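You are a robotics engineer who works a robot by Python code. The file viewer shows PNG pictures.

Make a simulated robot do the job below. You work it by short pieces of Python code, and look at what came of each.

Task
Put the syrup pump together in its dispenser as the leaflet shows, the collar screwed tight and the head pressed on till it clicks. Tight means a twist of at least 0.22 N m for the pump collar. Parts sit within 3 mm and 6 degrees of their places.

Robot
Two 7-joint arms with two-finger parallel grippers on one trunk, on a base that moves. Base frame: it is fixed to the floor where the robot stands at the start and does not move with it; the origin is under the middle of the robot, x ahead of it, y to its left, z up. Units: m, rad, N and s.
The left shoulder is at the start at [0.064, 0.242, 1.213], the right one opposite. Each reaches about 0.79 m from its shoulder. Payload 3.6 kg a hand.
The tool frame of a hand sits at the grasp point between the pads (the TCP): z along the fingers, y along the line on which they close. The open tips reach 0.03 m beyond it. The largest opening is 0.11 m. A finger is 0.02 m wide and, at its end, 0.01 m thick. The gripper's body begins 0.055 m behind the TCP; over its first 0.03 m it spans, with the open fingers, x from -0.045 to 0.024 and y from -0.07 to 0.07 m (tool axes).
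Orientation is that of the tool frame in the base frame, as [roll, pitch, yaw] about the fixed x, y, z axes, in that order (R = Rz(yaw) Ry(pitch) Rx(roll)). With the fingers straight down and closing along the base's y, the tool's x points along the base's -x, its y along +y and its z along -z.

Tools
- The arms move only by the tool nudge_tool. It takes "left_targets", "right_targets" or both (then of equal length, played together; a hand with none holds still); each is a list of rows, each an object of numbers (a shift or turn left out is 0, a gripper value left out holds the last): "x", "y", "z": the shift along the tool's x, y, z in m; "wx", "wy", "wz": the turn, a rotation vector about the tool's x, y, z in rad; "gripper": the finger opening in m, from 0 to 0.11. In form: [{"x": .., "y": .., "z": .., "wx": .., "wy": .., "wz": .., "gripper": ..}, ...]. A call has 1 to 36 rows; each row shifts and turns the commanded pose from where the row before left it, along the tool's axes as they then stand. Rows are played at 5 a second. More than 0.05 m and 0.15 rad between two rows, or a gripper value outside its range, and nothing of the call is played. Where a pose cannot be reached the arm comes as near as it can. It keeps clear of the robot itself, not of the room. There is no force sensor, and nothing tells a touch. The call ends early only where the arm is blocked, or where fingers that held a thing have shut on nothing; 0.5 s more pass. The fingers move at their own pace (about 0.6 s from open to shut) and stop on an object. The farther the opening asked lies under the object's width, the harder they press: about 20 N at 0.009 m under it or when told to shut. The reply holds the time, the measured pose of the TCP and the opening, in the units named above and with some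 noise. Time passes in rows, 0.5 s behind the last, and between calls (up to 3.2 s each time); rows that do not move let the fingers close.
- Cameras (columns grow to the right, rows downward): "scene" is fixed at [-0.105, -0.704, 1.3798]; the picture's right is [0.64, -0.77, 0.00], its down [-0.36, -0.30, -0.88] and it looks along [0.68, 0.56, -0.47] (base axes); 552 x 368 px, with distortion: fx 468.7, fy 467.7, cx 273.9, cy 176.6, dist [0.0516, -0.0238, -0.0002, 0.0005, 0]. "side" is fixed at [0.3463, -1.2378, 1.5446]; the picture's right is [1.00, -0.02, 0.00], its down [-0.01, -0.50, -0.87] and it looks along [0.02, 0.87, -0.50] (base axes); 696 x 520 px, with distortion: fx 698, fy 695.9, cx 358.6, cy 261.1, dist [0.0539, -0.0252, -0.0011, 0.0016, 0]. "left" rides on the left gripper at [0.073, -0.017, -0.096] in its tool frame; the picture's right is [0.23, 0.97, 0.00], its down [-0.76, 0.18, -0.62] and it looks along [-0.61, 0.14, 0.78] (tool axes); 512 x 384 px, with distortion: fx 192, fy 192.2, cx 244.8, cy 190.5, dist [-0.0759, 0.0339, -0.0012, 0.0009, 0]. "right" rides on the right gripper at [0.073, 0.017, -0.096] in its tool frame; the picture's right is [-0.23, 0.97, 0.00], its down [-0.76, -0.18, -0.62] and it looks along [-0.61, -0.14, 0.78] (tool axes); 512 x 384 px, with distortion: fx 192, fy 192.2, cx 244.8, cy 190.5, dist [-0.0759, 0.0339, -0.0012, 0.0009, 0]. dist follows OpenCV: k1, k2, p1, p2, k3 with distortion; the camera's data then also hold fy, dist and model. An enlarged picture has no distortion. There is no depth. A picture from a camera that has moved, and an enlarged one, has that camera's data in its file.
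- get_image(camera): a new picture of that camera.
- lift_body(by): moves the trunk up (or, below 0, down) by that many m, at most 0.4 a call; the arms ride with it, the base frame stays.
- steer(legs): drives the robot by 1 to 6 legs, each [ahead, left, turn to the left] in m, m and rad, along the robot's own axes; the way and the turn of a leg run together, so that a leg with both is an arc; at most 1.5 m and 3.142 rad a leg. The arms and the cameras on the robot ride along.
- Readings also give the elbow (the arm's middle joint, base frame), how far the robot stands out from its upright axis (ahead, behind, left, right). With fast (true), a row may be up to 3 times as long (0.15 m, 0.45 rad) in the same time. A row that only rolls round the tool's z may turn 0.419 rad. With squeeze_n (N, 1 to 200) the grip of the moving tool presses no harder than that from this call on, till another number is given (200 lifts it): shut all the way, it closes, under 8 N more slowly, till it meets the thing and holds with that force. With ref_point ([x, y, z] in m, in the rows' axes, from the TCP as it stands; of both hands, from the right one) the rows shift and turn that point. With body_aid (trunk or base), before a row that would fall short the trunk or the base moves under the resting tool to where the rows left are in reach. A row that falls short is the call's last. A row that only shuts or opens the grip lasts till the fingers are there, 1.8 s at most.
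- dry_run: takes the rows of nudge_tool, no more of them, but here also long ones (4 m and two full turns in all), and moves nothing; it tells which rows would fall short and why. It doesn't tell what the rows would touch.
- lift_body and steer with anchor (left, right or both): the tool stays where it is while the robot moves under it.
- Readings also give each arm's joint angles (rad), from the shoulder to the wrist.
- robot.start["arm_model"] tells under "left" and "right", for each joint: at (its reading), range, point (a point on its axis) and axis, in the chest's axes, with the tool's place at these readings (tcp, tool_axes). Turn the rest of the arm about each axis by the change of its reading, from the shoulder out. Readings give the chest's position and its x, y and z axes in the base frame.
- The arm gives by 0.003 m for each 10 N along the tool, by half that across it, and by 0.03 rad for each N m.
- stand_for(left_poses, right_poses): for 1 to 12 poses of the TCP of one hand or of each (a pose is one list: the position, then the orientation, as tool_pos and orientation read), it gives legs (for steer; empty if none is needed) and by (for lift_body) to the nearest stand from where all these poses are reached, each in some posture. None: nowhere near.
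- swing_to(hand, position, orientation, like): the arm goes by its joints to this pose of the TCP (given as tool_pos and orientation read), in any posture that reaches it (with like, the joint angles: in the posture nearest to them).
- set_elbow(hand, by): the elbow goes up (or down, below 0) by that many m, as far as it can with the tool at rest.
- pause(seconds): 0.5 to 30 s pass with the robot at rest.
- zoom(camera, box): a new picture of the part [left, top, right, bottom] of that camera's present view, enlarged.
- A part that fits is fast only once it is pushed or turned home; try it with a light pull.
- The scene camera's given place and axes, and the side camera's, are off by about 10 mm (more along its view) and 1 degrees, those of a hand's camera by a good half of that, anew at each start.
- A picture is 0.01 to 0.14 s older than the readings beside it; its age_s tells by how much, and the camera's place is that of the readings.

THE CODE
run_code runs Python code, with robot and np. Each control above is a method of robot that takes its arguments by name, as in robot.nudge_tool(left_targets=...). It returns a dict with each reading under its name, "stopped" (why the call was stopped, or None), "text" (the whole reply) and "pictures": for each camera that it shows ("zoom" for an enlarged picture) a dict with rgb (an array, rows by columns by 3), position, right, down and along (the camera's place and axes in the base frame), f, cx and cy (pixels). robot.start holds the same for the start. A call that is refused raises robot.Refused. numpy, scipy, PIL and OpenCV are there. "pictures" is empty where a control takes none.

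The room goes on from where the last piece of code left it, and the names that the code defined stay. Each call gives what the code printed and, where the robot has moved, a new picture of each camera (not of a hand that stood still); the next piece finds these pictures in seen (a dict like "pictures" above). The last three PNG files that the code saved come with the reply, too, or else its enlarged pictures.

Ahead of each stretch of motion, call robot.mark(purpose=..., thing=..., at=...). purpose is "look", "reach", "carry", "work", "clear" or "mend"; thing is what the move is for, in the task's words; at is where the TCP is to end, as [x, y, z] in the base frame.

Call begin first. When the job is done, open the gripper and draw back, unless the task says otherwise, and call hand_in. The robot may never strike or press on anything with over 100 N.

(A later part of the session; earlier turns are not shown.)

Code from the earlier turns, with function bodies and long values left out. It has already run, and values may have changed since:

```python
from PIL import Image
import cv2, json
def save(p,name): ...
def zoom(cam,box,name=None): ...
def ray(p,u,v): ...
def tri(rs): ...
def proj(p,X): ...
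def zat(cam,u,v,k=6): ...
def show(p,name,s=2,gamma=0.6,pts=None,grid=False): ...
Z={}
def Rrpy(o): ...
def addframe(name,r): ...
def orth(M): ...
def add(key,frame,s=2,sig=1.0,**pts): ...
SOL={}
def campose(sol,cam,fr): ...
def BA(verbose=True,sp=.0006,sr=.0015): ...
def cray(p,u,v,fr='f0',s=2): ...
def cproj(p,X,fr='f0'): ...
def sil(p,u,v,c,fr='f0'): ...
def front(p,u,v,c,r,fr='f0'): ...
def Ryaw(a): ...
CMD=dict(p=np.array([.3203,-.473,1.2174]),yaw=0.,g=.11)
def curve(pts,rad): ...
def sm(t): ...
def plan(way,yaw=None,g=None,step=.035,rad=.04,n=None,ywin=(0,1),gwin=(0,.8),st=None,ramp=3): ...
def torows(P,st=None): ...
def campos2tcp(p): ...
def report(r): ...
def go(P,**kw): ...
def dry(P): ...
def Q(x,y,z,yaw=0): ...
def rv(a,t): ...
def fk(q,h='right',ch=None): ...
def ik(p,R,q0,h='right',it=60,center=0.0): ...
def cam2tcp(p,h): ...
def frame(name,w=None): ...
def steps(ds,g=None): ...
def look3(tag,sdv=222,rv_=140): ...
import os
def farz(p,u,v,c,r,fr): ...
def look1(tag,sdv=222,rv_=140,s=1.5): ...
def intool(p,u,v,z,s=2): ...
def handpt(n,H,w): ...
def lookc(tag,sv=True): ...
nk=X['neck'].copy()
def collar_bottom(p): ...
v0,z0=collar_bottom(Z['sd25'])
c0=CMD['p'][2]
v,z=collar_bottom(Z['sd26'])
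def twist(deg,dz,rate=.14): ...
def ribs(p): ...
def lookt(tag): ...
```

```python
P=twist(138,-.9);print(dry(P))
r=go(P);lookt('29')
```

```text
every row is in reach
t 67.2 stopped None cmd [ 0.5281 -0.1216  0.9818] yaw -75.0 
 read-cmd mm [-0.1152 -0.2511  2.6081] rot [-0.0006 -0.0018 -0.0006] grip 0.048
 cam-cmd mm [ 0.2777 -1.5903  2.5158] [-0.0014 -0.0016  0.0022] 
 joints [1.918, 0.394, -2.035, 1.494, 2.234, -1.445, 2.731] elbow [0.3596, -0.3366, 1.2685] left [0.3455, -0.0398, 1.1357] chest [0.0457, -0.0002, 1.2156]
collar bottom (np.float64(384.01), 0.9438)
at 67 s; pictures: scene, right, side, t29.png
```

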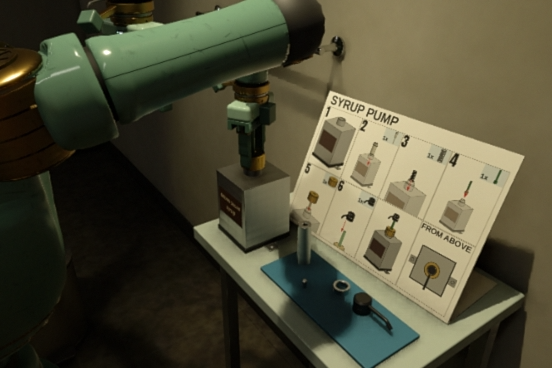

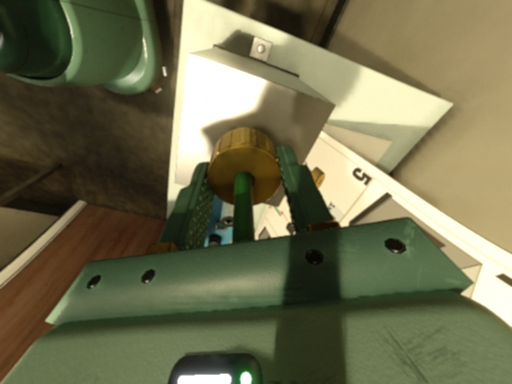

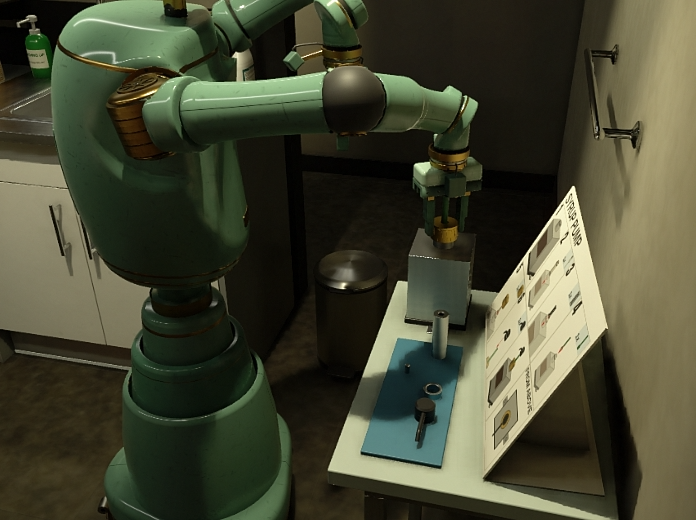

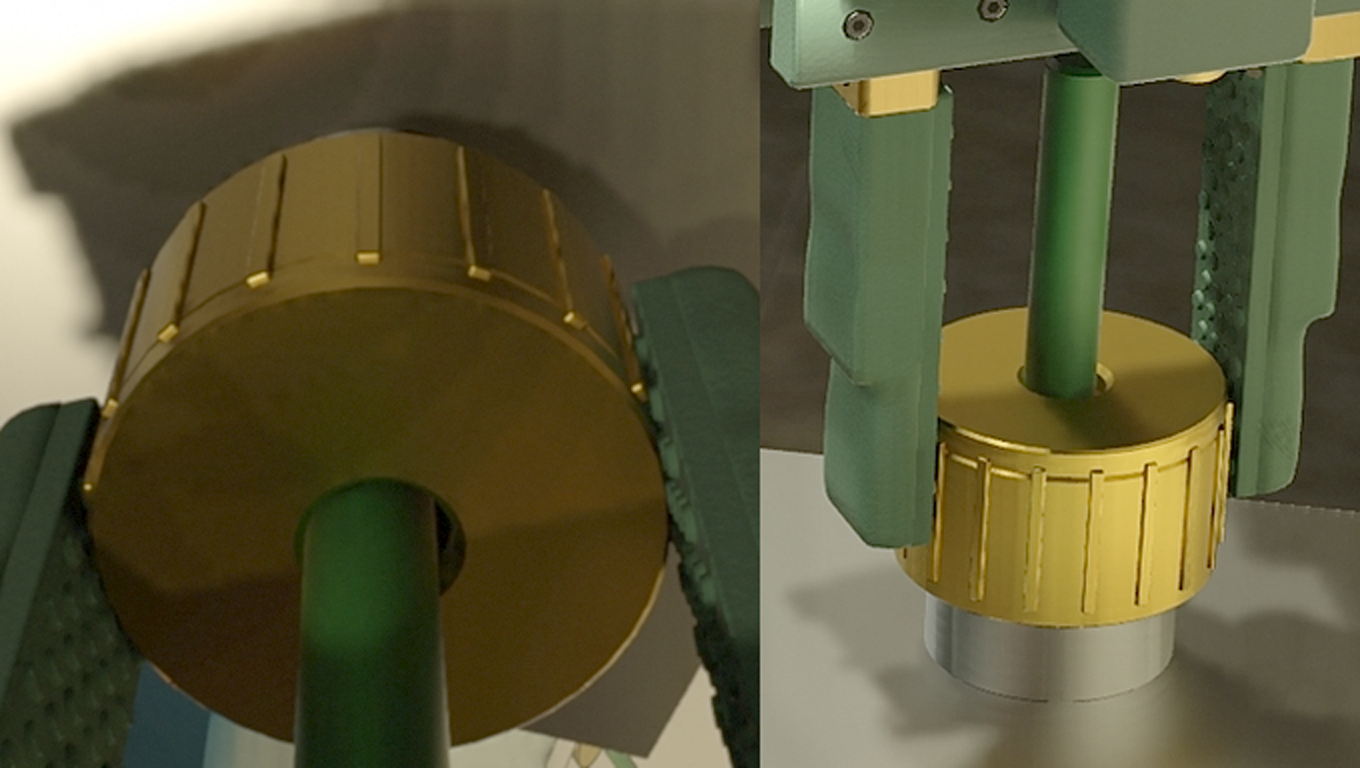

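```python
def roll(deg,rate,ramp=3):
    a=np.radians(deg)
    for N in range(2,37):
        v=np.array([min(1,(i+.8)/(ramp+.8),(N-i-.2)/(ramp+.8)) for i in range(N)])
        if abs(a)*v.max()/v.sum()<=rate: break
    return [dict(p=CMD['p'].copy(),yaw=CMD['yaw']+a*x,g=CMD['g']) for x in np.cumsum(v)/v.sum()]
r=go([dict(p=CMD['p']+[0,0,.0028],yaw=CMD['yaw'],g=.08)])
P=roll(338,.28);print(len(P),dry(P))
r=go(P);lookt('30')
```

```text
t 67.8 stopped None cmd [ 0.5281 -0.1216  0.9846] yaw -75.0 
 read-cmd mm [-0.0152  1.2489 -1.1919] rot [-0.0006 -0.0018 -0.0006] grip 0.08
 cam-cmd mm [-0.8882 -0.9327 -0.5282] [-0.0008 -0.0011  0.0033] 
 joints [1.92, 0.393, -2.037, 1.497, 2.234, -1.443, 2.733] elbow [0.3596, -0.3366, 1.2685] left [0.3459, -0.0395, 1.1358] chest [0.0453, -0.0002, 1.2148]
25 every row is in reach
t 73.2 stopped None cmd [ 0.5281 -0.1216  0.9846] yaw 263.0 
 read-cmd mm [-0.1152 -1.3511 -0.4919] rot [ 0.0014  0.0034 -0.0016] grip 0.08
 cam-cmd mm [ 0.8554 -0.7233 -0.4107] [-0.0014  0.0033  0.0022] 
 joints [1.297, 0.391, -1.094, 1.496, 2.028, -2.327, -2.77] elbow [0.3441, -0.3358, 1.1102] left [0.3458, -0.0379, 1.1362] chest [0.0454, -0.0002, 1.2148]
collar bottom (np.float64(384.07), 0.9438)
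at 73 s; pictures: scene, right, side, t30.png
```

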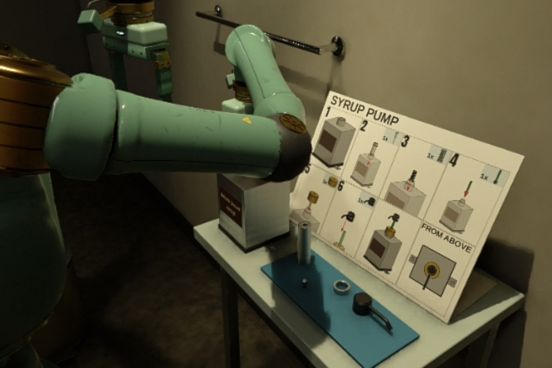

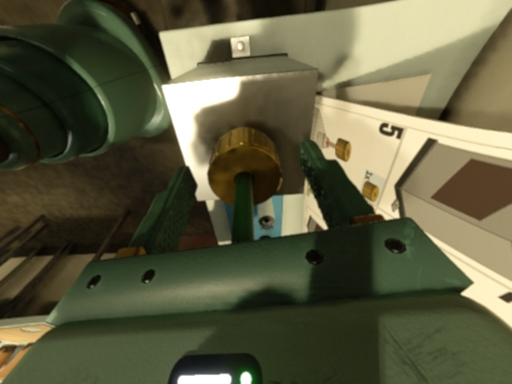

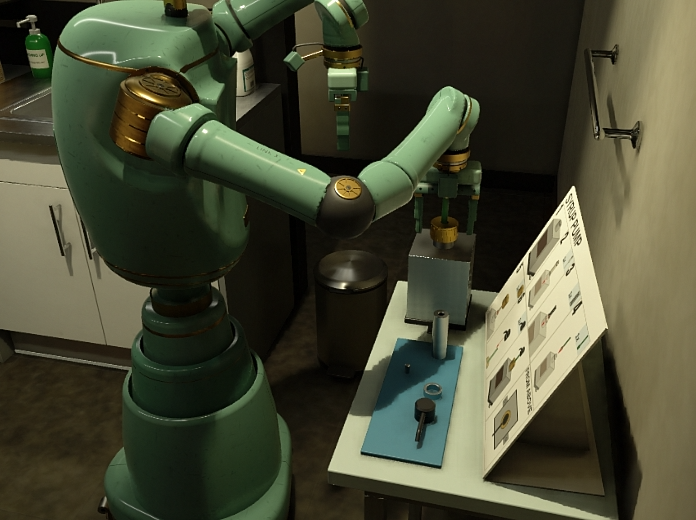

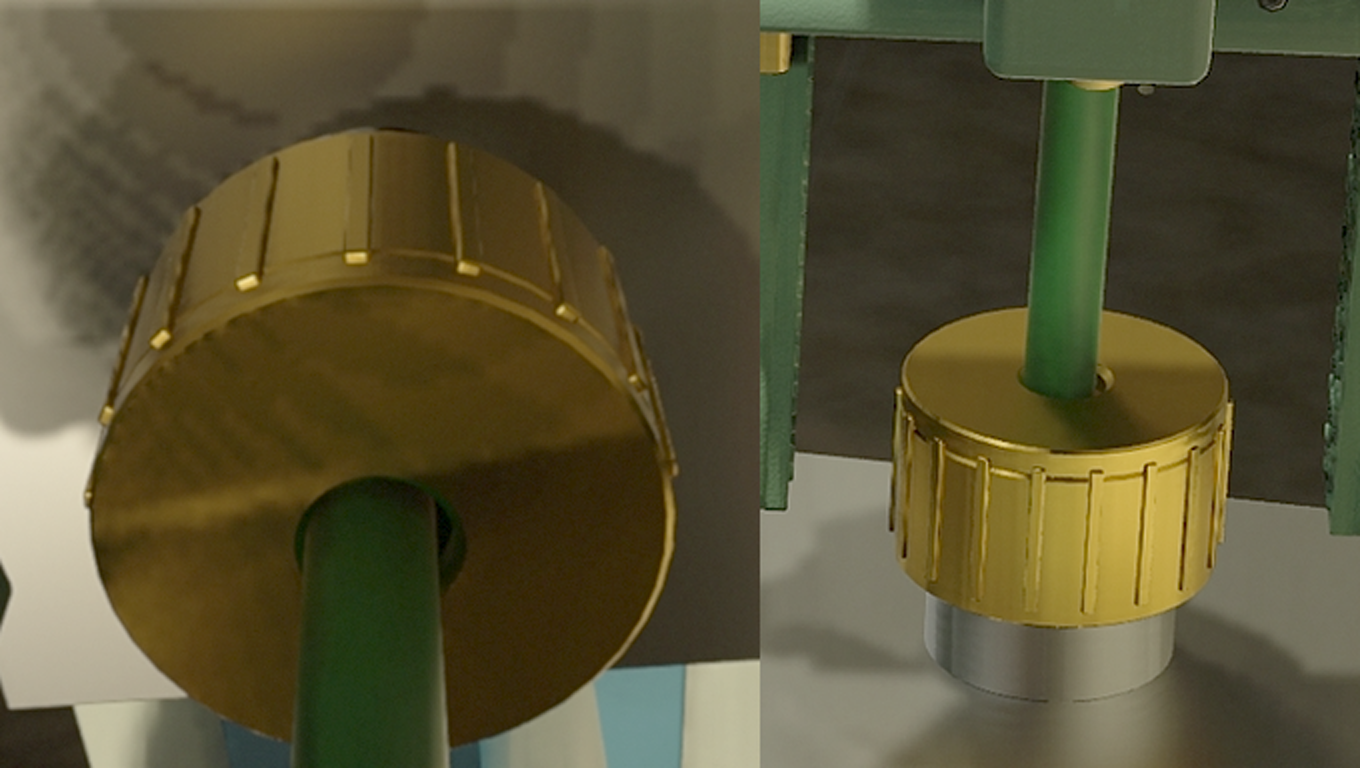

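```python
def ribphase(p):
    u=ribs(p).astype(float).mean(2)[55:150].mean(0);u=np.log(u+5)
    from scipy.ndimage import gaussian_filter1d as gf
    e=np.abs(gf(u,2)-gf(u,12));a=np.arange(-35,62,.1);m=(a>-27)&(a<53)
    return np.degrees(np.angle((e[m]*np.exp(1j*np.radians(a[m])*18)).sum()))/18
print([round(ribphase(Z['rr%d'%i]),2) for i in range(26,31)])
TN=30
def screw(chunks):
    global TN
    ph=ribphase(Z['rr%d'%TN]);v=collar_bottom(Z['sd%d'%TN])[0]
    for deg,dz in chunks:
        r=go(twist(deg,dz));TN+=1;lookt(str(TN))
        ph2=ribphase(Z['rr%d'%TN]);v2=collar_bottom(Z['sd%d'%TN])[0];slip=(ph2-ph+10)%20-10;sank=(v2-v)/2.96
        print('=> sank %.2f of %.2f mm, slip %.1f deg'%(sank,deg/120,slip));ph,v=ph2,v2
        if r['stopped'] or abs(slip)>3.5 or sank<deg/120-.25: break
r=go([dict(p=CMD['p'],yaw=CMD['yaw'],g=0.)],squeeze_n=12)
screw([(110,-2.0),(110,-.9),(120,-1.0)])
```

```text
[np.float64(-7.35), np.float64(-8.51), np.float64(-9.12), np.float64(-8.41), np.float64(9.4)]
t 75.0 stopped None cmd [ 0.5281 -0.1216  0.9846] yaw 263.0 
 read-cmd mm [-0.9152  0.8489 -1.0919] rot [-0.0006  0.0037 -0.0016] grip 0.0487
 cam-cmd mm [-0.4631 -0.1324 -0.1446] [-0.0017  0.005   0.0014] 
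 joints [1.299, 0.389, -1.096, 1.492, 2.03, -2.328, -2.77] elbow [0.3449, -0.3349, 1.1084] left [0.3458, -0.0375, 1.1361] chest [0.0454, 0.0002, 1.2149]
t 78.4 stopped None cmd [ 0.5281 -0.1216  0.9826] yaw 153.0 
 read-cmd mm [ 0.2848 -1.3511  0.8081] rot [ 0.0041 -0.0021 -0.0008] grip 0.0486
 cam-cmd mm [-0.8676 -0.2673  1.9733] [ 0.0045 -0.0009  0.0024] 
 joints [1.484, 0.454, -1.382, 1.499, 2.047, -2.019, -0.979] elbow [0.3499, -0.3528, 1.1568] left [0.3458, -0.0376, 1.1362] chest [0.0456, 0.0001, 1.2144]
collar bottom (np.float64(386.74), 0.9428)
=> sank 0.90 of 0.92 mm, slip -0.1 deg
t 81.7 stopped None cmd [ 0.5281 -0.1216  0.9817] yaw 43.0 
 read-cmd mm [-1.2152 -0.7511  1.3081] rot [-0.0033 -0.0017 -0.0079] grip 0.0486
 cam-cmd mm [-1.541   0.9764  0.7007] [-0.0029 -0.0031 -0.0053] 
 joints [1.684, 0.456, -1.682, 1.496, 2.107, -1.751, 0.836] elbow [0.3581, -0.3539, 1.2074] left [0.3453, -0.0394, 1.1346] chest [0.0446, -0.0006, 1.2157]
collar bottom (np.float64(389.26), 0.942)
=> sank 0.85 of 0.92 mm, slip -0.4 deg
t 85.1 stopped None cmd [ 0.5281 -0.1216  0.9807] yaw -77.0 
 read-cmd mm [-0.7152 -0.1511  0.9081] rot [ 0.0021  0.0042 -0.0007] grip 0.0486
 cam-cmd mm [-1.3663 -0.798   0.8046] [0.0001 0.0051 0.0011] 
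 joints [1.909, 0.396, -2.028, 1.492, 2.232, -1.45, 2.766] elbow [0.36, -0.3392, 1.2622] left [0.3465, -0.0372, 1.1354] chest [0.0464, 0.0004, 1.2155]
collar bottom (np.float64(392.42), 0.9409)
=> sank 1.07 of 1.00 mm, slip 1.6 deg
at 85 s; pictures: scene, right, side, t31.png, t32.png, t33.png
```

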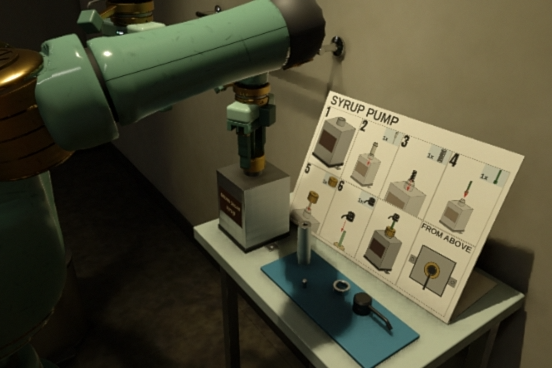

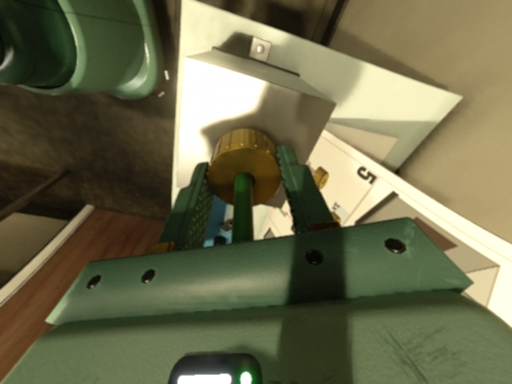

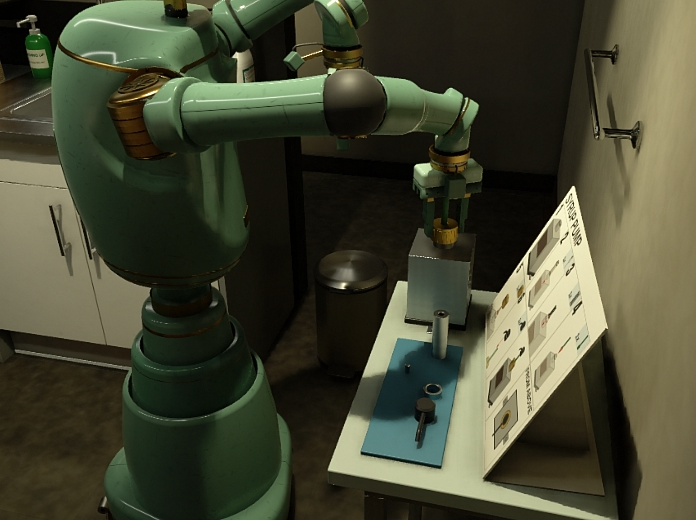

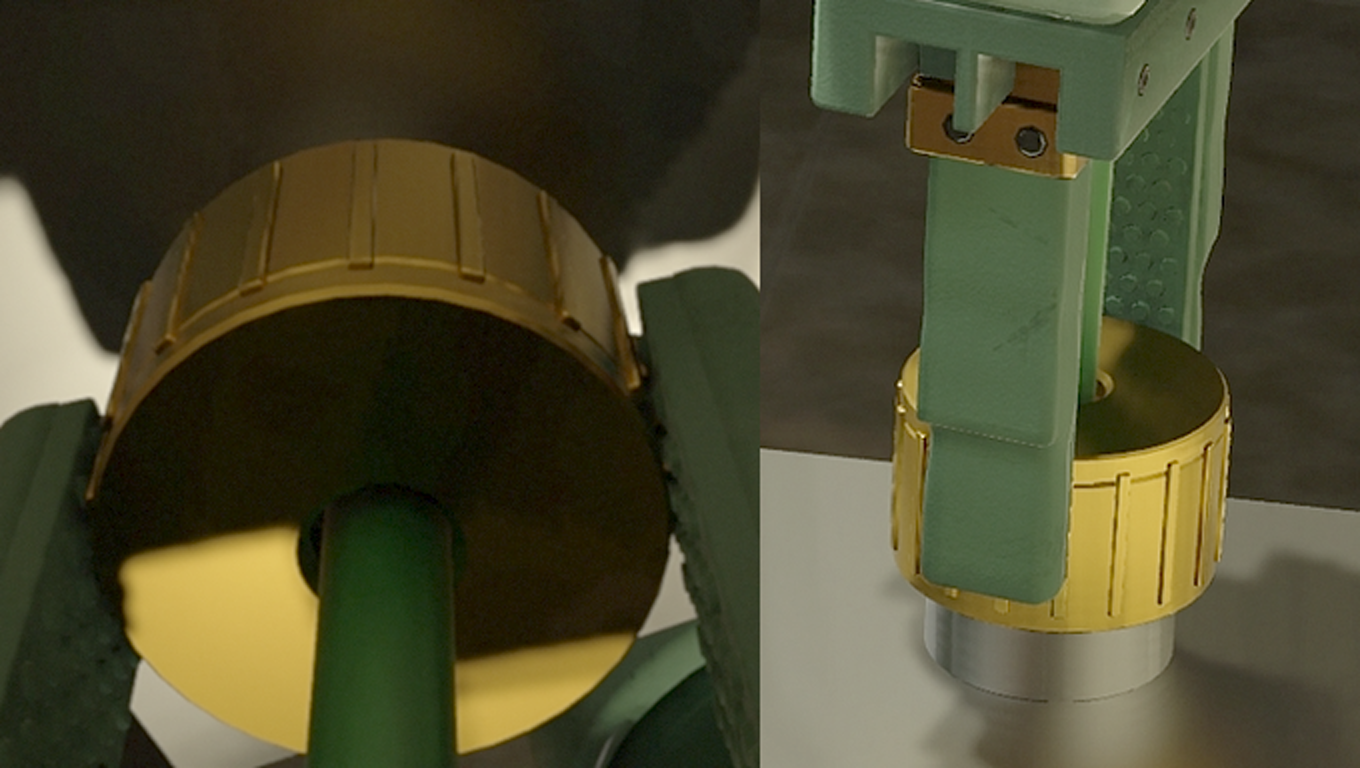

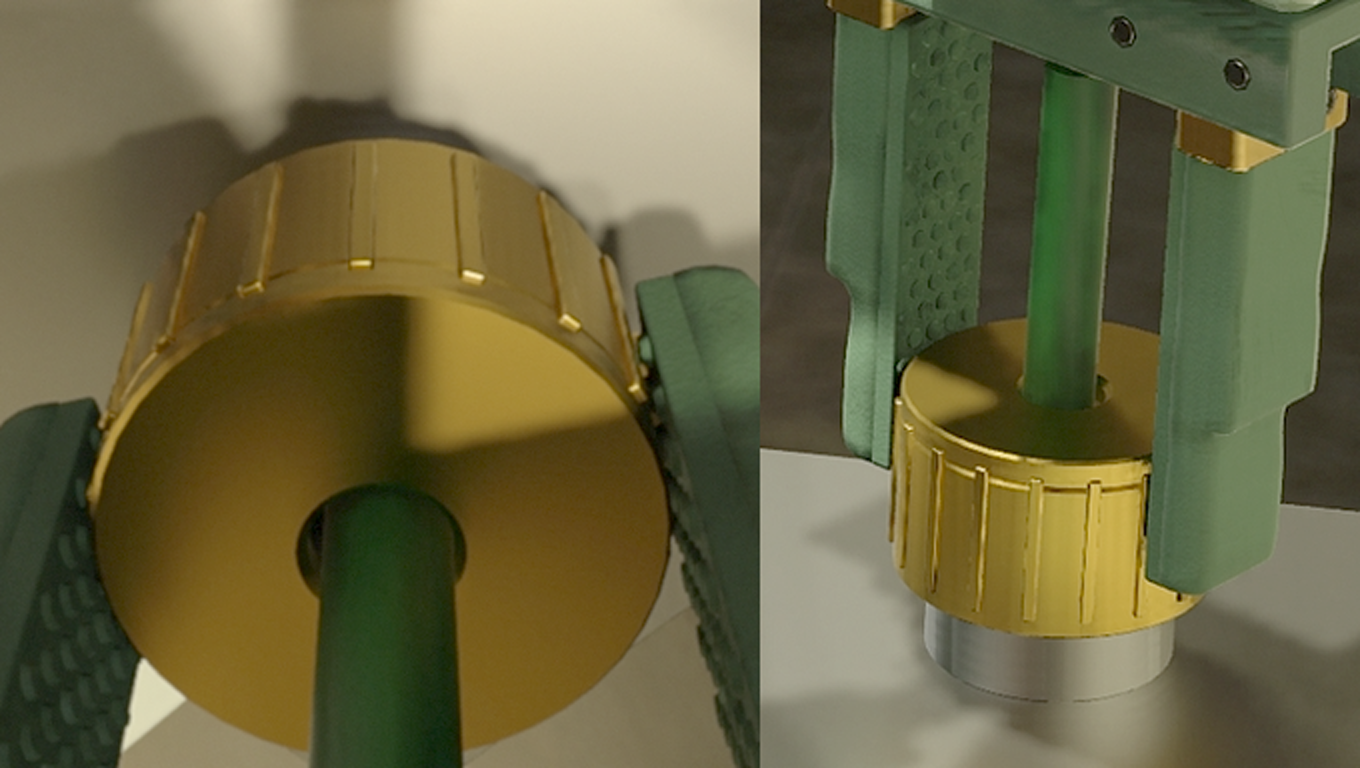

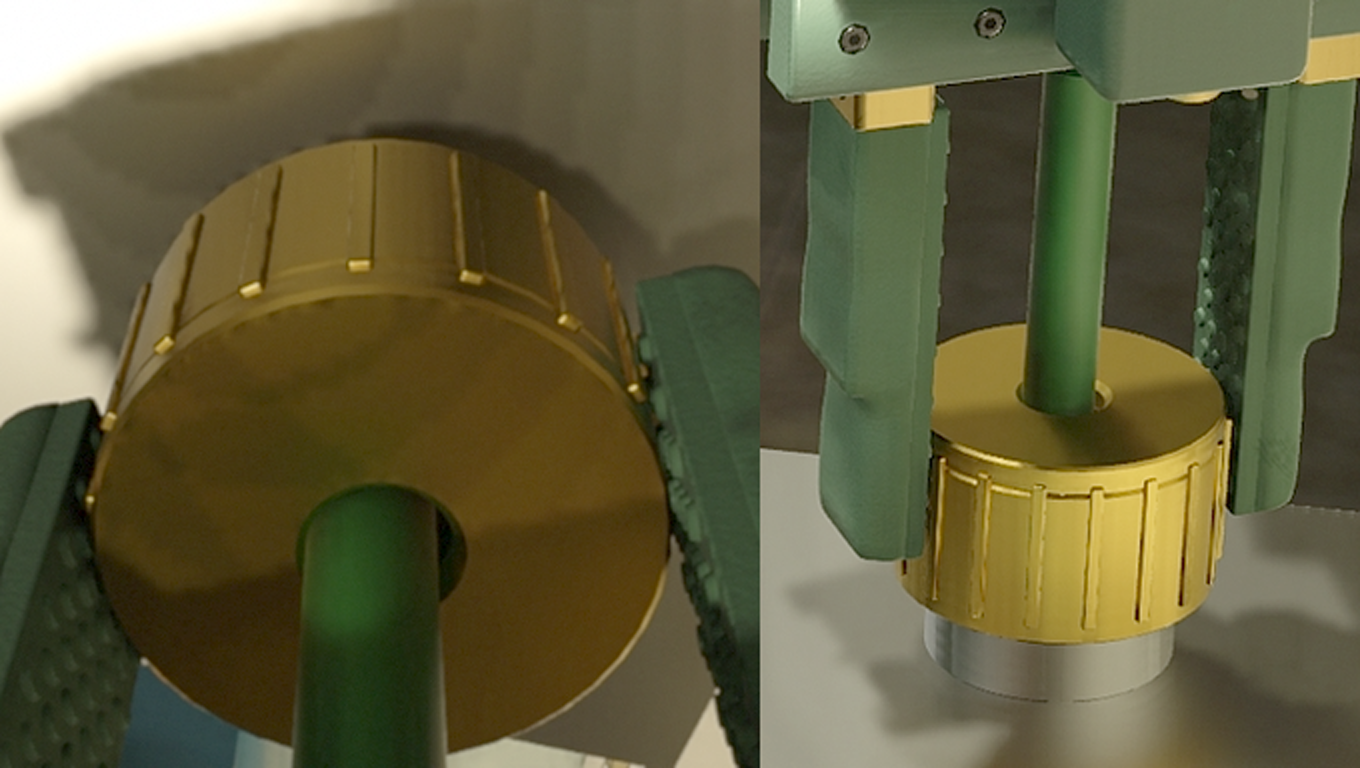

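```python
r=go([dict(p=CMD['p']+[0,0,.0028],yaw=CMD['yaw'],g=.08)])
r=go(roll(340,.28));TN+=1;lookt(str(TN))
print(intool(Z['rr30'],380+120,286,.0117))
r=go([dict(p=CMD['p'],yaw=CMD['yaw'],g=0.)],squeeze_n=12)
screw([(90,-1.7),(85,-.7),(85,-.7),(80,-.7)])
```

```text
t 85.9 stopped None cmd [ 0.5281 -0.1216  0.9835] yaw -77.0 
 read-cmd mm [-0.3152 -0.2511 -0.0919] rot [ 0.0021  0.0042 -0.0017] grip 0.0795
 cam-cmd mm [-0.7212 -1.3961 -1.2951] [ 0.0001  0.0041 -0.0037] 
 joints [1.911, 0.394, -2.028, 1.491, 2.236, -1.452, 2.77] elbow [0.3595, -0.3403, 1.2621] left [0.3466, -0.0376, 1.1355] chest [0.0465, -0.0, 1.2155]
t 91.4 stopped None cmd [ 0.5281 -0.1216  0.9835] yaw 263.0 
 read-cmd mm [-0.3152  0.1489 -0.2919] rot [0.0007 0.0056 0.0014] grip 0.0795
 cam-cmd mm [ 0.1206 -1.3386 -1.4092] [-0.0008  0.0049  0.001 ] 
 joints [1.288, 0.386, -1.086, 1.487, 2.025, -2.335, -2.773] elbow [0.342, -0.3341, 1.1061] left [0.3467, -0.0377, 1.1353] chest [0.0466, -0.0, 1.2155]
collar bottom (np.float64(392.44), 0.9409)
[0.023  0.0053 0.0117]
t 92.7 stopped None cmd [ 0.5281 -0.1216  0.9835] yaw 263.0 
 read-cmd mm [-0.7152 -0.3511 -1.8919] rot [-0.0022 -0.0013  0.0004] grip 0.0478
 cam-cmd mm [-0.1885 -1.9967 -0.8525] [-0.0014 -0.0022  0.0012] 
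 joints [1.288, 0.389, -1.086, 1.497, 2.018, -2.332, -2.772] elbow [0.344, -0.3373, 1.1097] left [0.3465, -0.0377, 1.1354] chest [0.0464, -0.0001, 1.2155]
t 95.5 stopped None cmd [ 0.5281 -0.1216  0.9818] yaw 173.0 
 read-cmd mm [-2.3152  0.4489 -0.2919] rot [-0.0005  0.0011  0.0022] grip 0.048
 cam-cmd mm [-1.2927 -0.5218  0.5065] [-0.002   0.0021  0.0036] 
 joints [1.442, 0.442, -1.321, 1.494, 2.04, -2.087, -1.302] elbow [0.3508, -0.3495, 1.1414] left [0.3463, -0.0376, 1.1355] chest [0.0464, 0.0001, 1.215]
collar bottom (np.float64(394.46), 0.9402)
=> sank 0.68 of 0.75 mm, slip 0.9 deg
t 98.2 stopped None cmd [ 0.5281 -0.1216  0.9811] yaw 88.0 
 read-cmd mm [-0.0152  0.4489 -0.2919] rot [ 0.0011  0.0036 -0.0003] grip 0.048
 cam-cmd mm [-0.0896 -0.5019 -0.7178] [0.0027 0.0013 0.0012] 
 joints [1.593, 0.459, -1.552, 1.491, 2.079, -1.866, 0.091] elbow [0.3551, -0.3529, 1.1835] left [0.3462, -0.0375, 1.1355] chest [0.0462, 0.0001, 1.215]
collar bottom (np.float64(396.6), 0.9395)
=> sank 0.72 of 0.71 mm, slip 0.4 deg
t 100.9 stopped None cmd [ 0.5281 -0.1216  0.9804] yaw 3.0 
 read-cmd mm [-0.5152 -0.1511  0.1081] rot [ 0.0018 -0.0039 -0.0048] grip 0.048
 cam-cmd mm [-0.1566  0.039  -0.1772] [ 0.0017 -0.0032 -0.003 ] 
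 joints [1.747, 0.45, -1.782, 1.499, 2.129, -1.655, 1.487] elbow [0.3571, -0.3521, 1.2211] left [0.3466, -0.0373, 1.1354] chest [0.0466, 0.0004, 1.215]
collar bottom (np.float64(398.72), 0.9387)
=> sank 0.72 of 0.71 mm, slip 0.6 deg
t 103.4 stopped None cmd [ 0.5281 -0.1216  0.9797] yaw -77.0 
 read-cmd mm [-0.8152 -0.7511  1.0081] rot [-0.0026 -0.0022 -0.0057] grip 0.048
 cam-cmd mm [-1.0589 -1.1663 -0.708 ] [-0.0038 -0.002  -0.0039] 
 joints [1.902, 0.4, -2.019, 1.497, 2.215, -1.454, 2.784] elbow [0.3574, -0.3374, 1.2615] left [0.3468, -0.0394, 1.1348] chest [0.0454, 0.0001, 1.2139]
collar bottom (np.float64(400.51), 0.9381)
=> sank 0.60 of 0.67 mm, slip 0.4 deg
at 103 s; pictures: scene, side, t36.png, t37.png, t38.png
```

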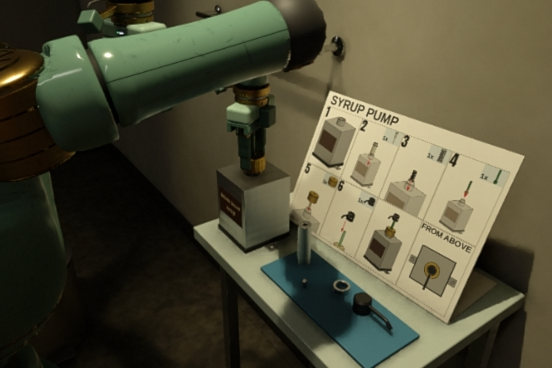

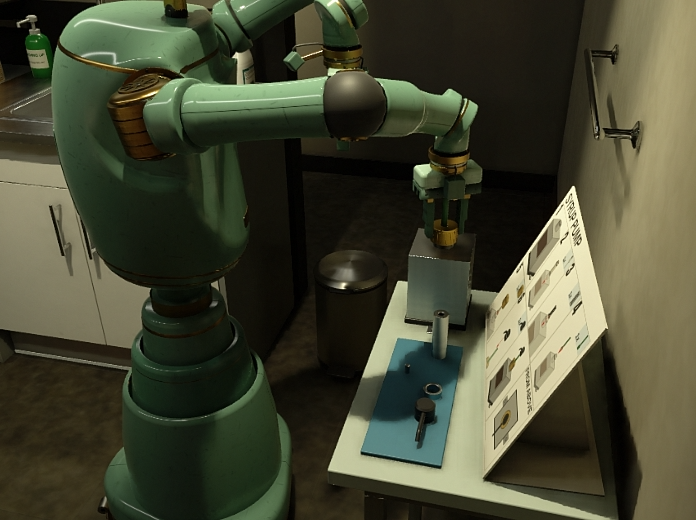

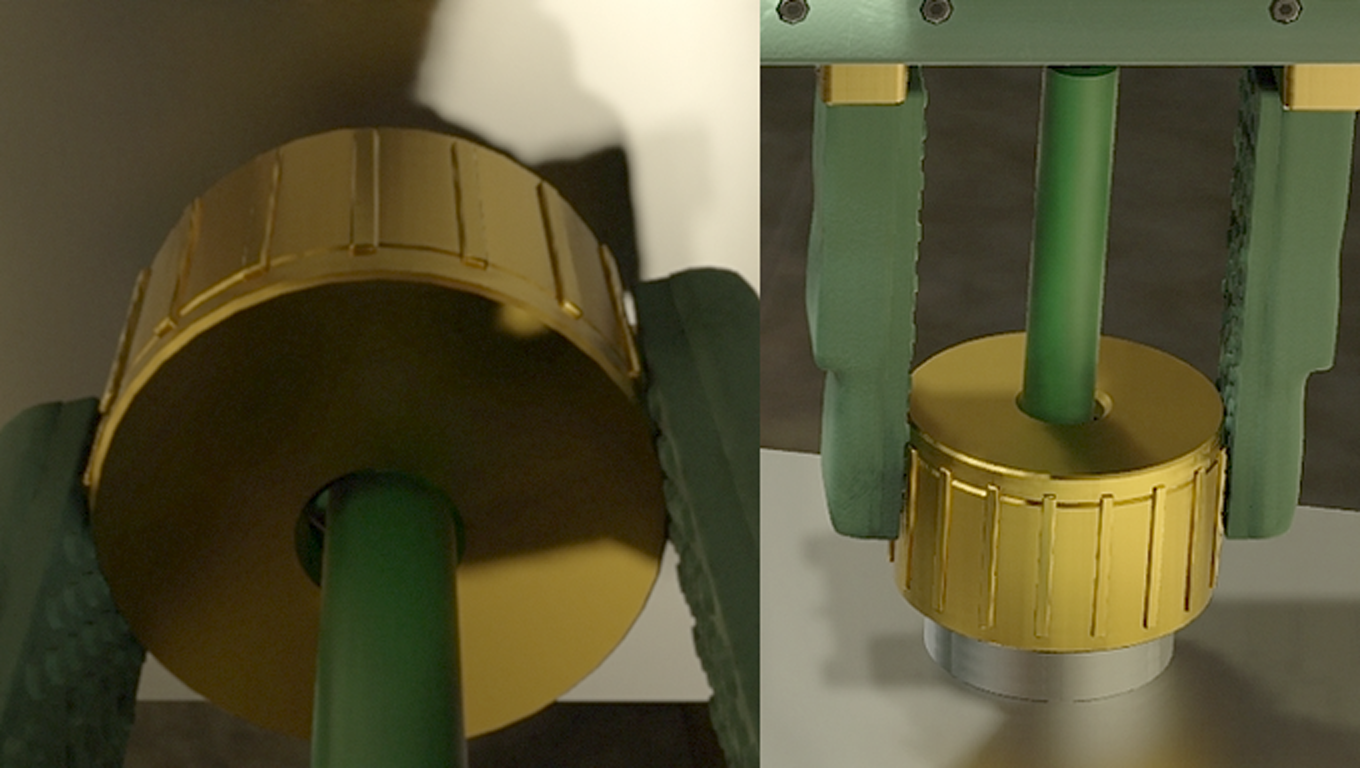

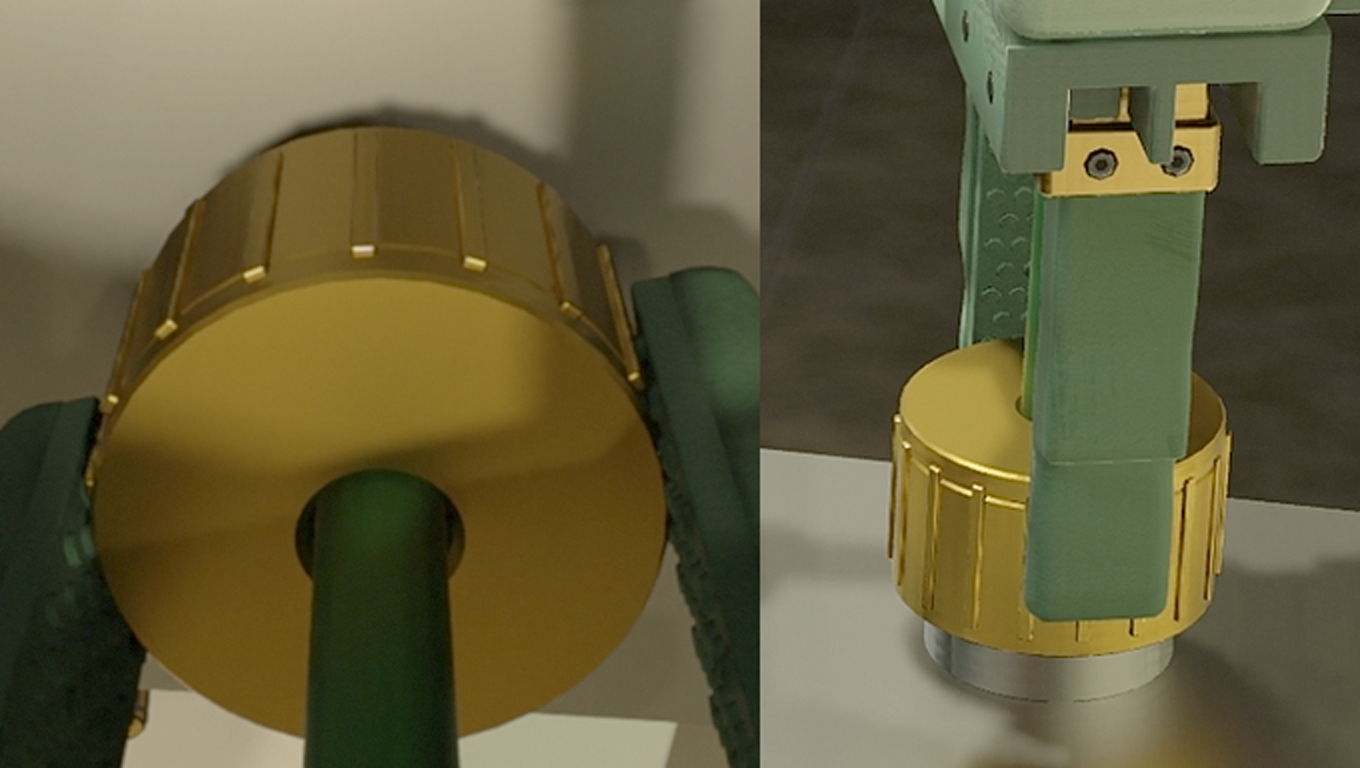

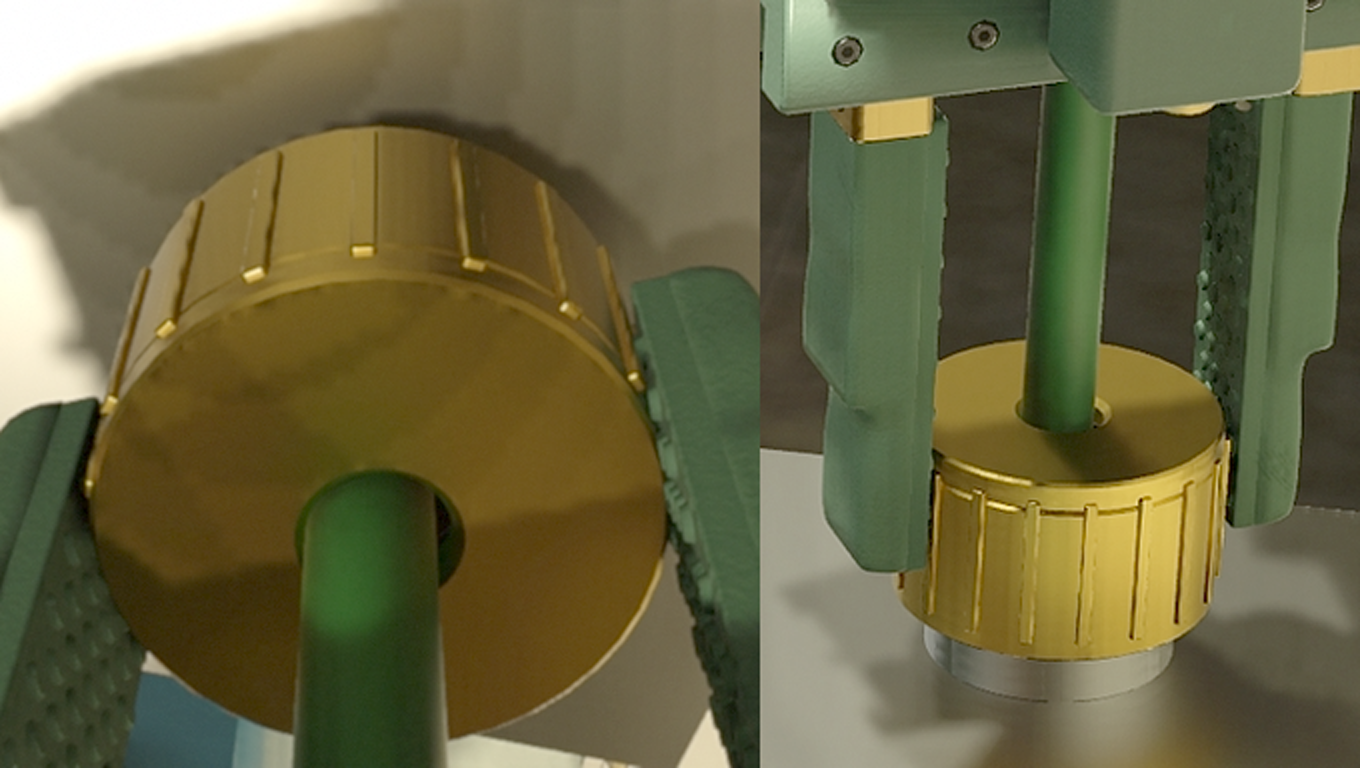

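```python
r=go([dict(p=CMD['p']+[0,0,.001],yaw=CMD['yaw'],g=.08)])
r=go(roll(260,.28));TN+=1;lookt(str(TN))
r=go([dict(p=CMD['p'],yaw=CMD['yaw'],g=0.)],squeeze_n=12)
screw([(50,-1.2),(28,-.2),(14,-.1),(14,-.1),(14,-.1)])
```

```text
t 104.1 stopped None cmd [ 0.5281 -0.1216  0.9807] yaw -77.0 
 read-cmd mm [-1.0152  1.2489 -1.2919] rot [-0.0021  0.0001 -0.0037] grip 0.0799
 cam-cmd mm [-0.858  -0.1168 -0.0254] [-0.0022 -0.0009 -0.0025] 
 joints [1.901, 0.398, -2.019, 1.496, 2.218, -1.456, 2.782] elbow [0.3591, -0.3369, 1.2607] left [0.347, -0.0391, 1.1349] chest [0.0456, 0.0003, 1.2139]
t 108.6 stopped None cmd [ 0.5281 -0.1216  0.9807] yaw 183.0 
 read-cmd mm [-0.4152 -0.0511 -1.1919] rot [ 0.0045  0.0022 -0.0004] grip 0.0799
 cam-cmd mm [-1.0067 -0.7537 -0.3342] [ 0.0034  0.0042 -0.0002] 
 joints [1.414, 0.44, -1.286, 1.496, 2.03, -2.11, -1.47] elbow [0.3509, -0.3503, 1.139] left [0.3471, -0.039, 1.1347] chest [0.0457, 0.0004, 1.2139]
collar bottom (np.float64(375.69), 0.9466)
t 109.9 stopped None cmd [ 0.5281 -0.1216  0.9807] yaw 183.0 
 read-cmd mm [-0.3152 -0.7511 -1.0919] rot [ 0.0005  0.002  -0.0004] grip 0.0491
 cam-cmd mm [-1.1572 -1.7241 -1.3151] [0.0004 0.0023 0.0023] 
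 joints [1.415, 0.438, -1.29, 1.496, 2.028, -2.112, -1.466] elbow [0.3509, -0.3476, 1.141] left [0.346, -0.0381, 1.1351] chest [0.0458, 0.0006, 1.2139]
t 111.7 stopped None cmd [ 0.5281 -0.1216  0.9795] yaw 133.0 
 read-cmd mm [-0.4152 -0.9511 -0.2919] rot [ 0.0011  0.0002 -0.0007] grip 0.049
 cam-cmd mm [-1.5299  0.6883  0.0809] [0.0002 0.0016 0.0017] 
 joints [1.506, 0.454, -1.426, 1.496, 2.047, -1.977, -0.648] elbow [0.3549, -0.3549, 1.1606] left [0.3464, -0.0388, 1.1333] chest [0.0457, -0.0, 1.2138]
collar bottom (np.float64(401.63), 0.9377)
=> sank 8.76 of 0.42 mm, slip 3.0 deg
t 113.1 stopped None cmd [ 0.5281 -0.1216  0.9793] yaw 105.0 
 read-cmd mm [-0.1152  0.0489 -1.8919] rot [ 0.0011 -0.0003  0.011 ] grip 0.0486
 cam-cmd mm [-2.2773 -0.6156 -0.9434] [0.0006 0.0019 0.0107] 
 joints [1.553, 0.459, -1.499, 1.494, 2.059, -1.909, -0.197] elbow [0.3544, -0.3542, 1.1729] left [0.346, -0.0384, 1.1335] chest [0.0452, 0.0004, 1.2139]
collar bottom (np.float64(402.05), 0.9376)
=> sank 0.14 of 0.23 mm, slip -2.0 deg
t 114.1 stopped None cmd [ 0.5281 -0.1216  0.9792] yaw 91.0 
 read-cmd mm [-0.1152 -0.0511 -1.5919] rot [ 0.004  -0.0005  0.0033] grip 0.0472
 cam-cmd mm [-0.4872  0.7955 -1.4024] [ 0.0039 -0.0001  0.0055] 
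 joints [1.576, 0.461, -1.536, 1.494, 2.065, -1.871, 0.037] elbow [0.3572, -0.3538, 1.1765] left [0.3461, -0.0385, 1.1336] chest [0.0454, 0.0003, 1.2139]
collar bottom (np.float64(402.11), 0.9376)
=> sank 0.02 of 0.12 mm, slip 5.5 deg
at 114 s; pictures: scene, right, side, t40.png, t41.png, t42.png
```

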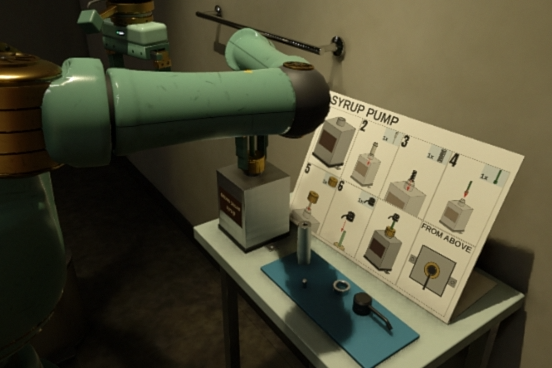

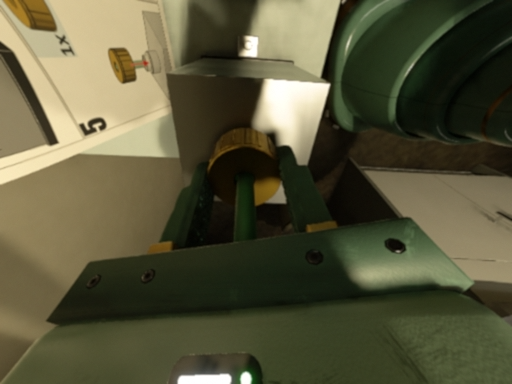

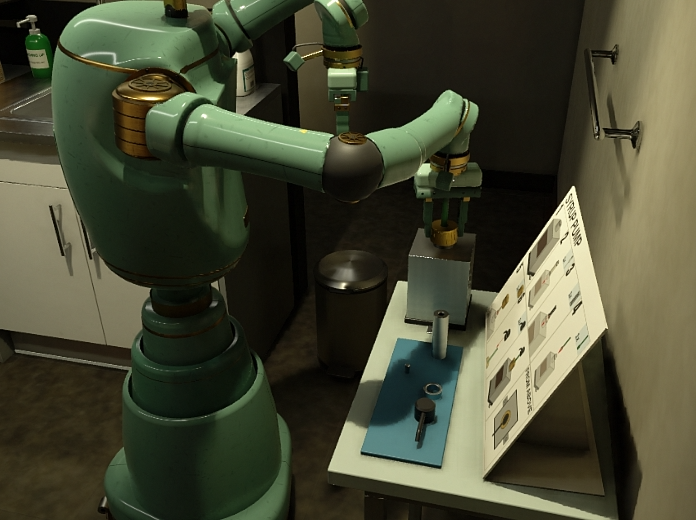

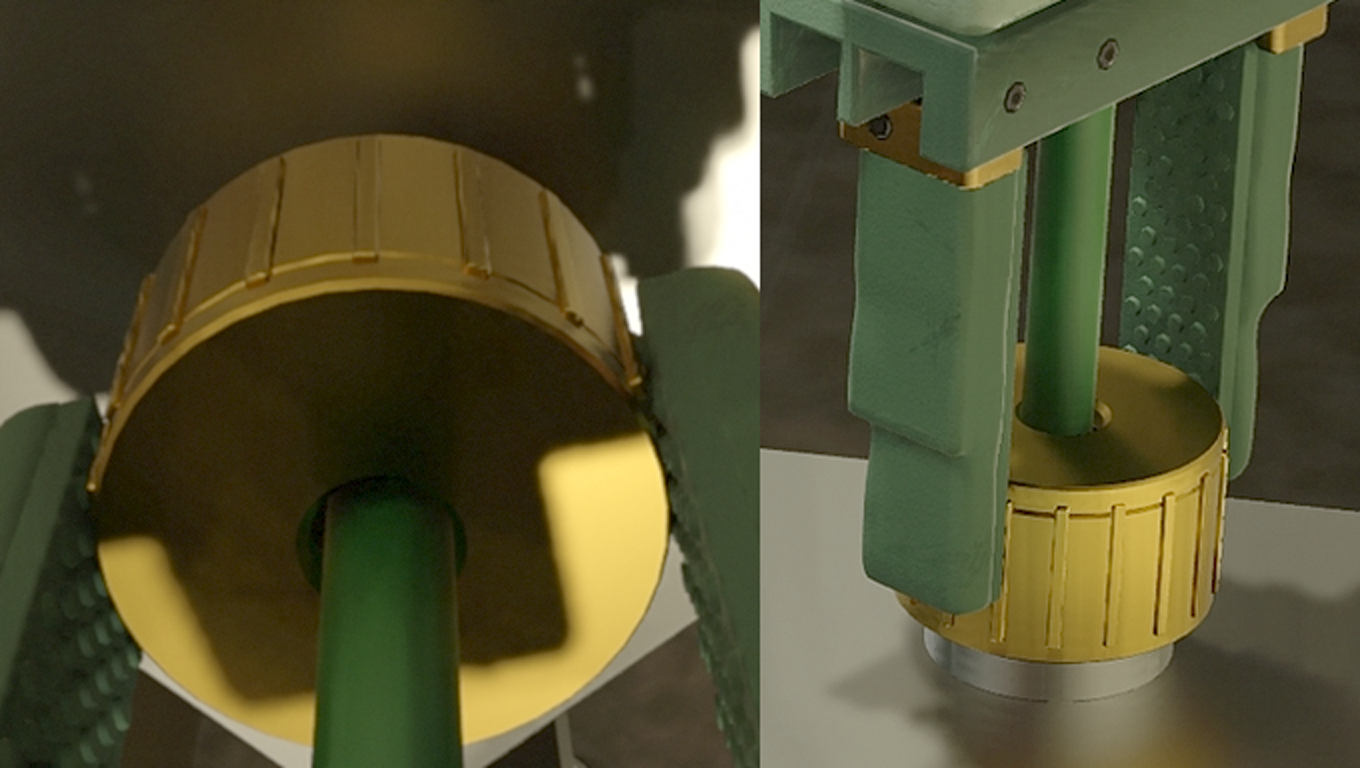

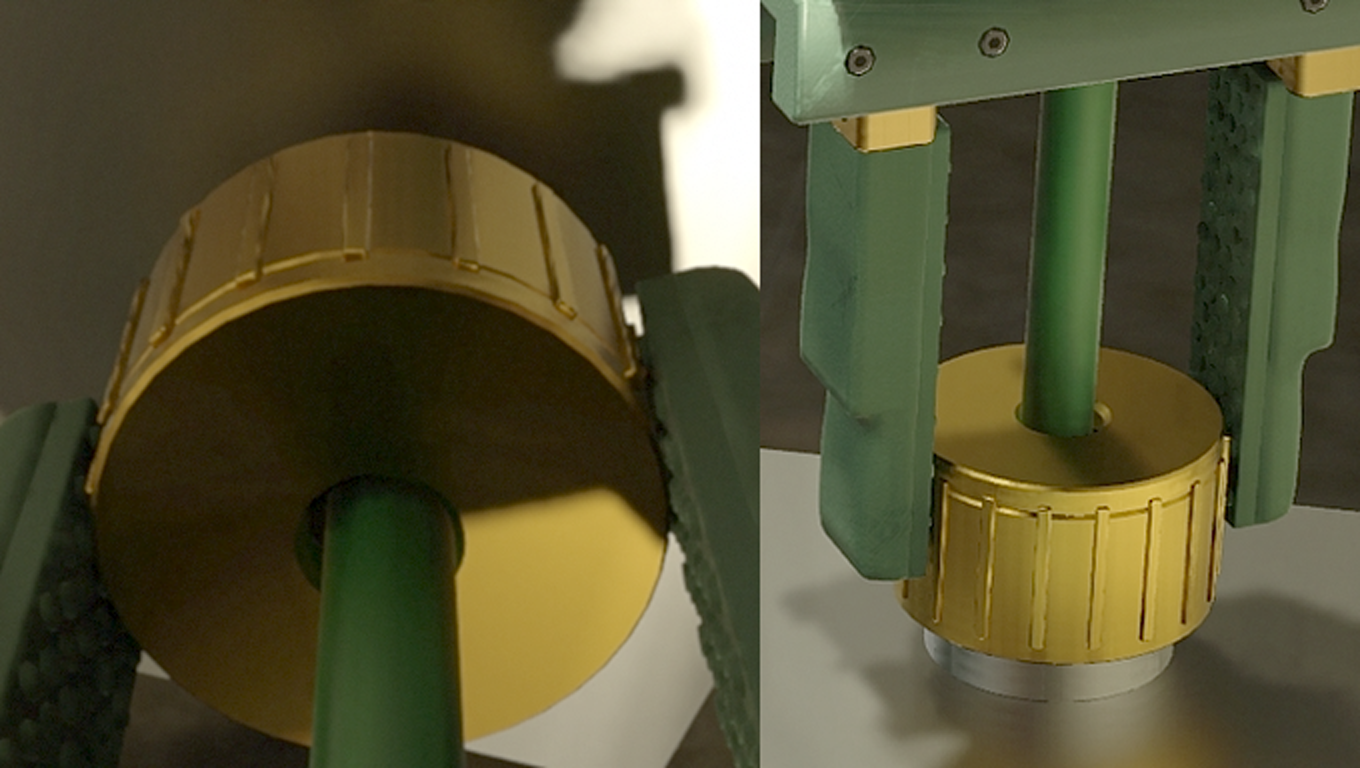

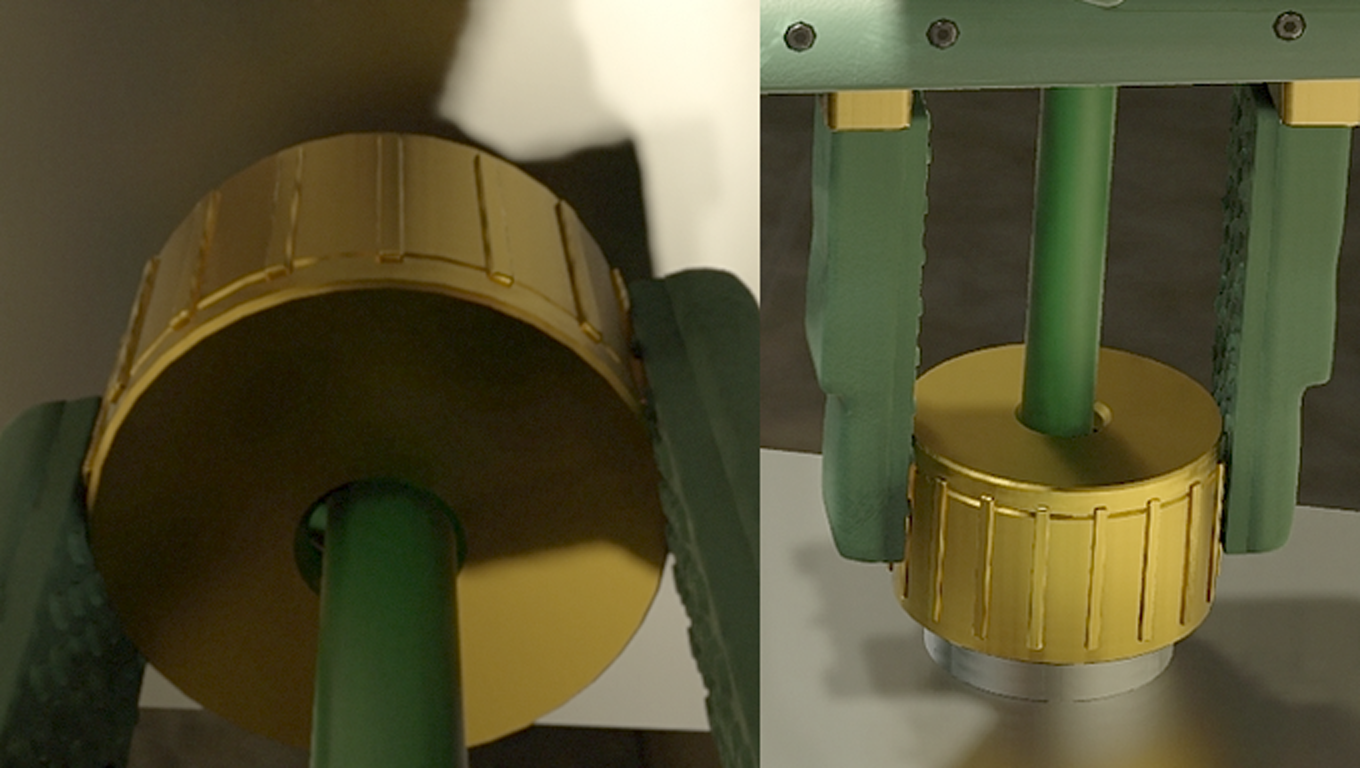

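```python
Z['w42']=zat('right',250,110,2)
r=go(roll(-6,.03,ramp=1),squeeze_n=14);TN+=1;lookt(str(TN));Z['w43']=zat('right',250,110,2)
print(ribphase(Z['rr42']),ribphase(Z['rr43']))
```

```text
t 115.4 stopped None cmd [ 0.5281 -0.1216  0.9792] yaw 85.0 
 read-cmd mm [-0.2152 -0.4511 -1.5919] rot [-0.0001 -0.0016  0.0111] grip 0.0478
 cam-cmd mm [-1.3616 -0.8324 -1.1854] [0.0033 0.0013 0.0114] 
 joints [1.588, 0.463, -1.552, 1.497, 2.068, -1.859, 0.133] elbow [0.3557, -0.3557, 1.1808] left [0.3465, -0.0387, 1.1334] chest [0.0458, 0.0002, 1.2139]
collar bottom (np.float64(402.13), 0.9376)
-6.343255398296114 -9.909489467403134
at 115 s; pictures: scene, right, side, t43.png
```

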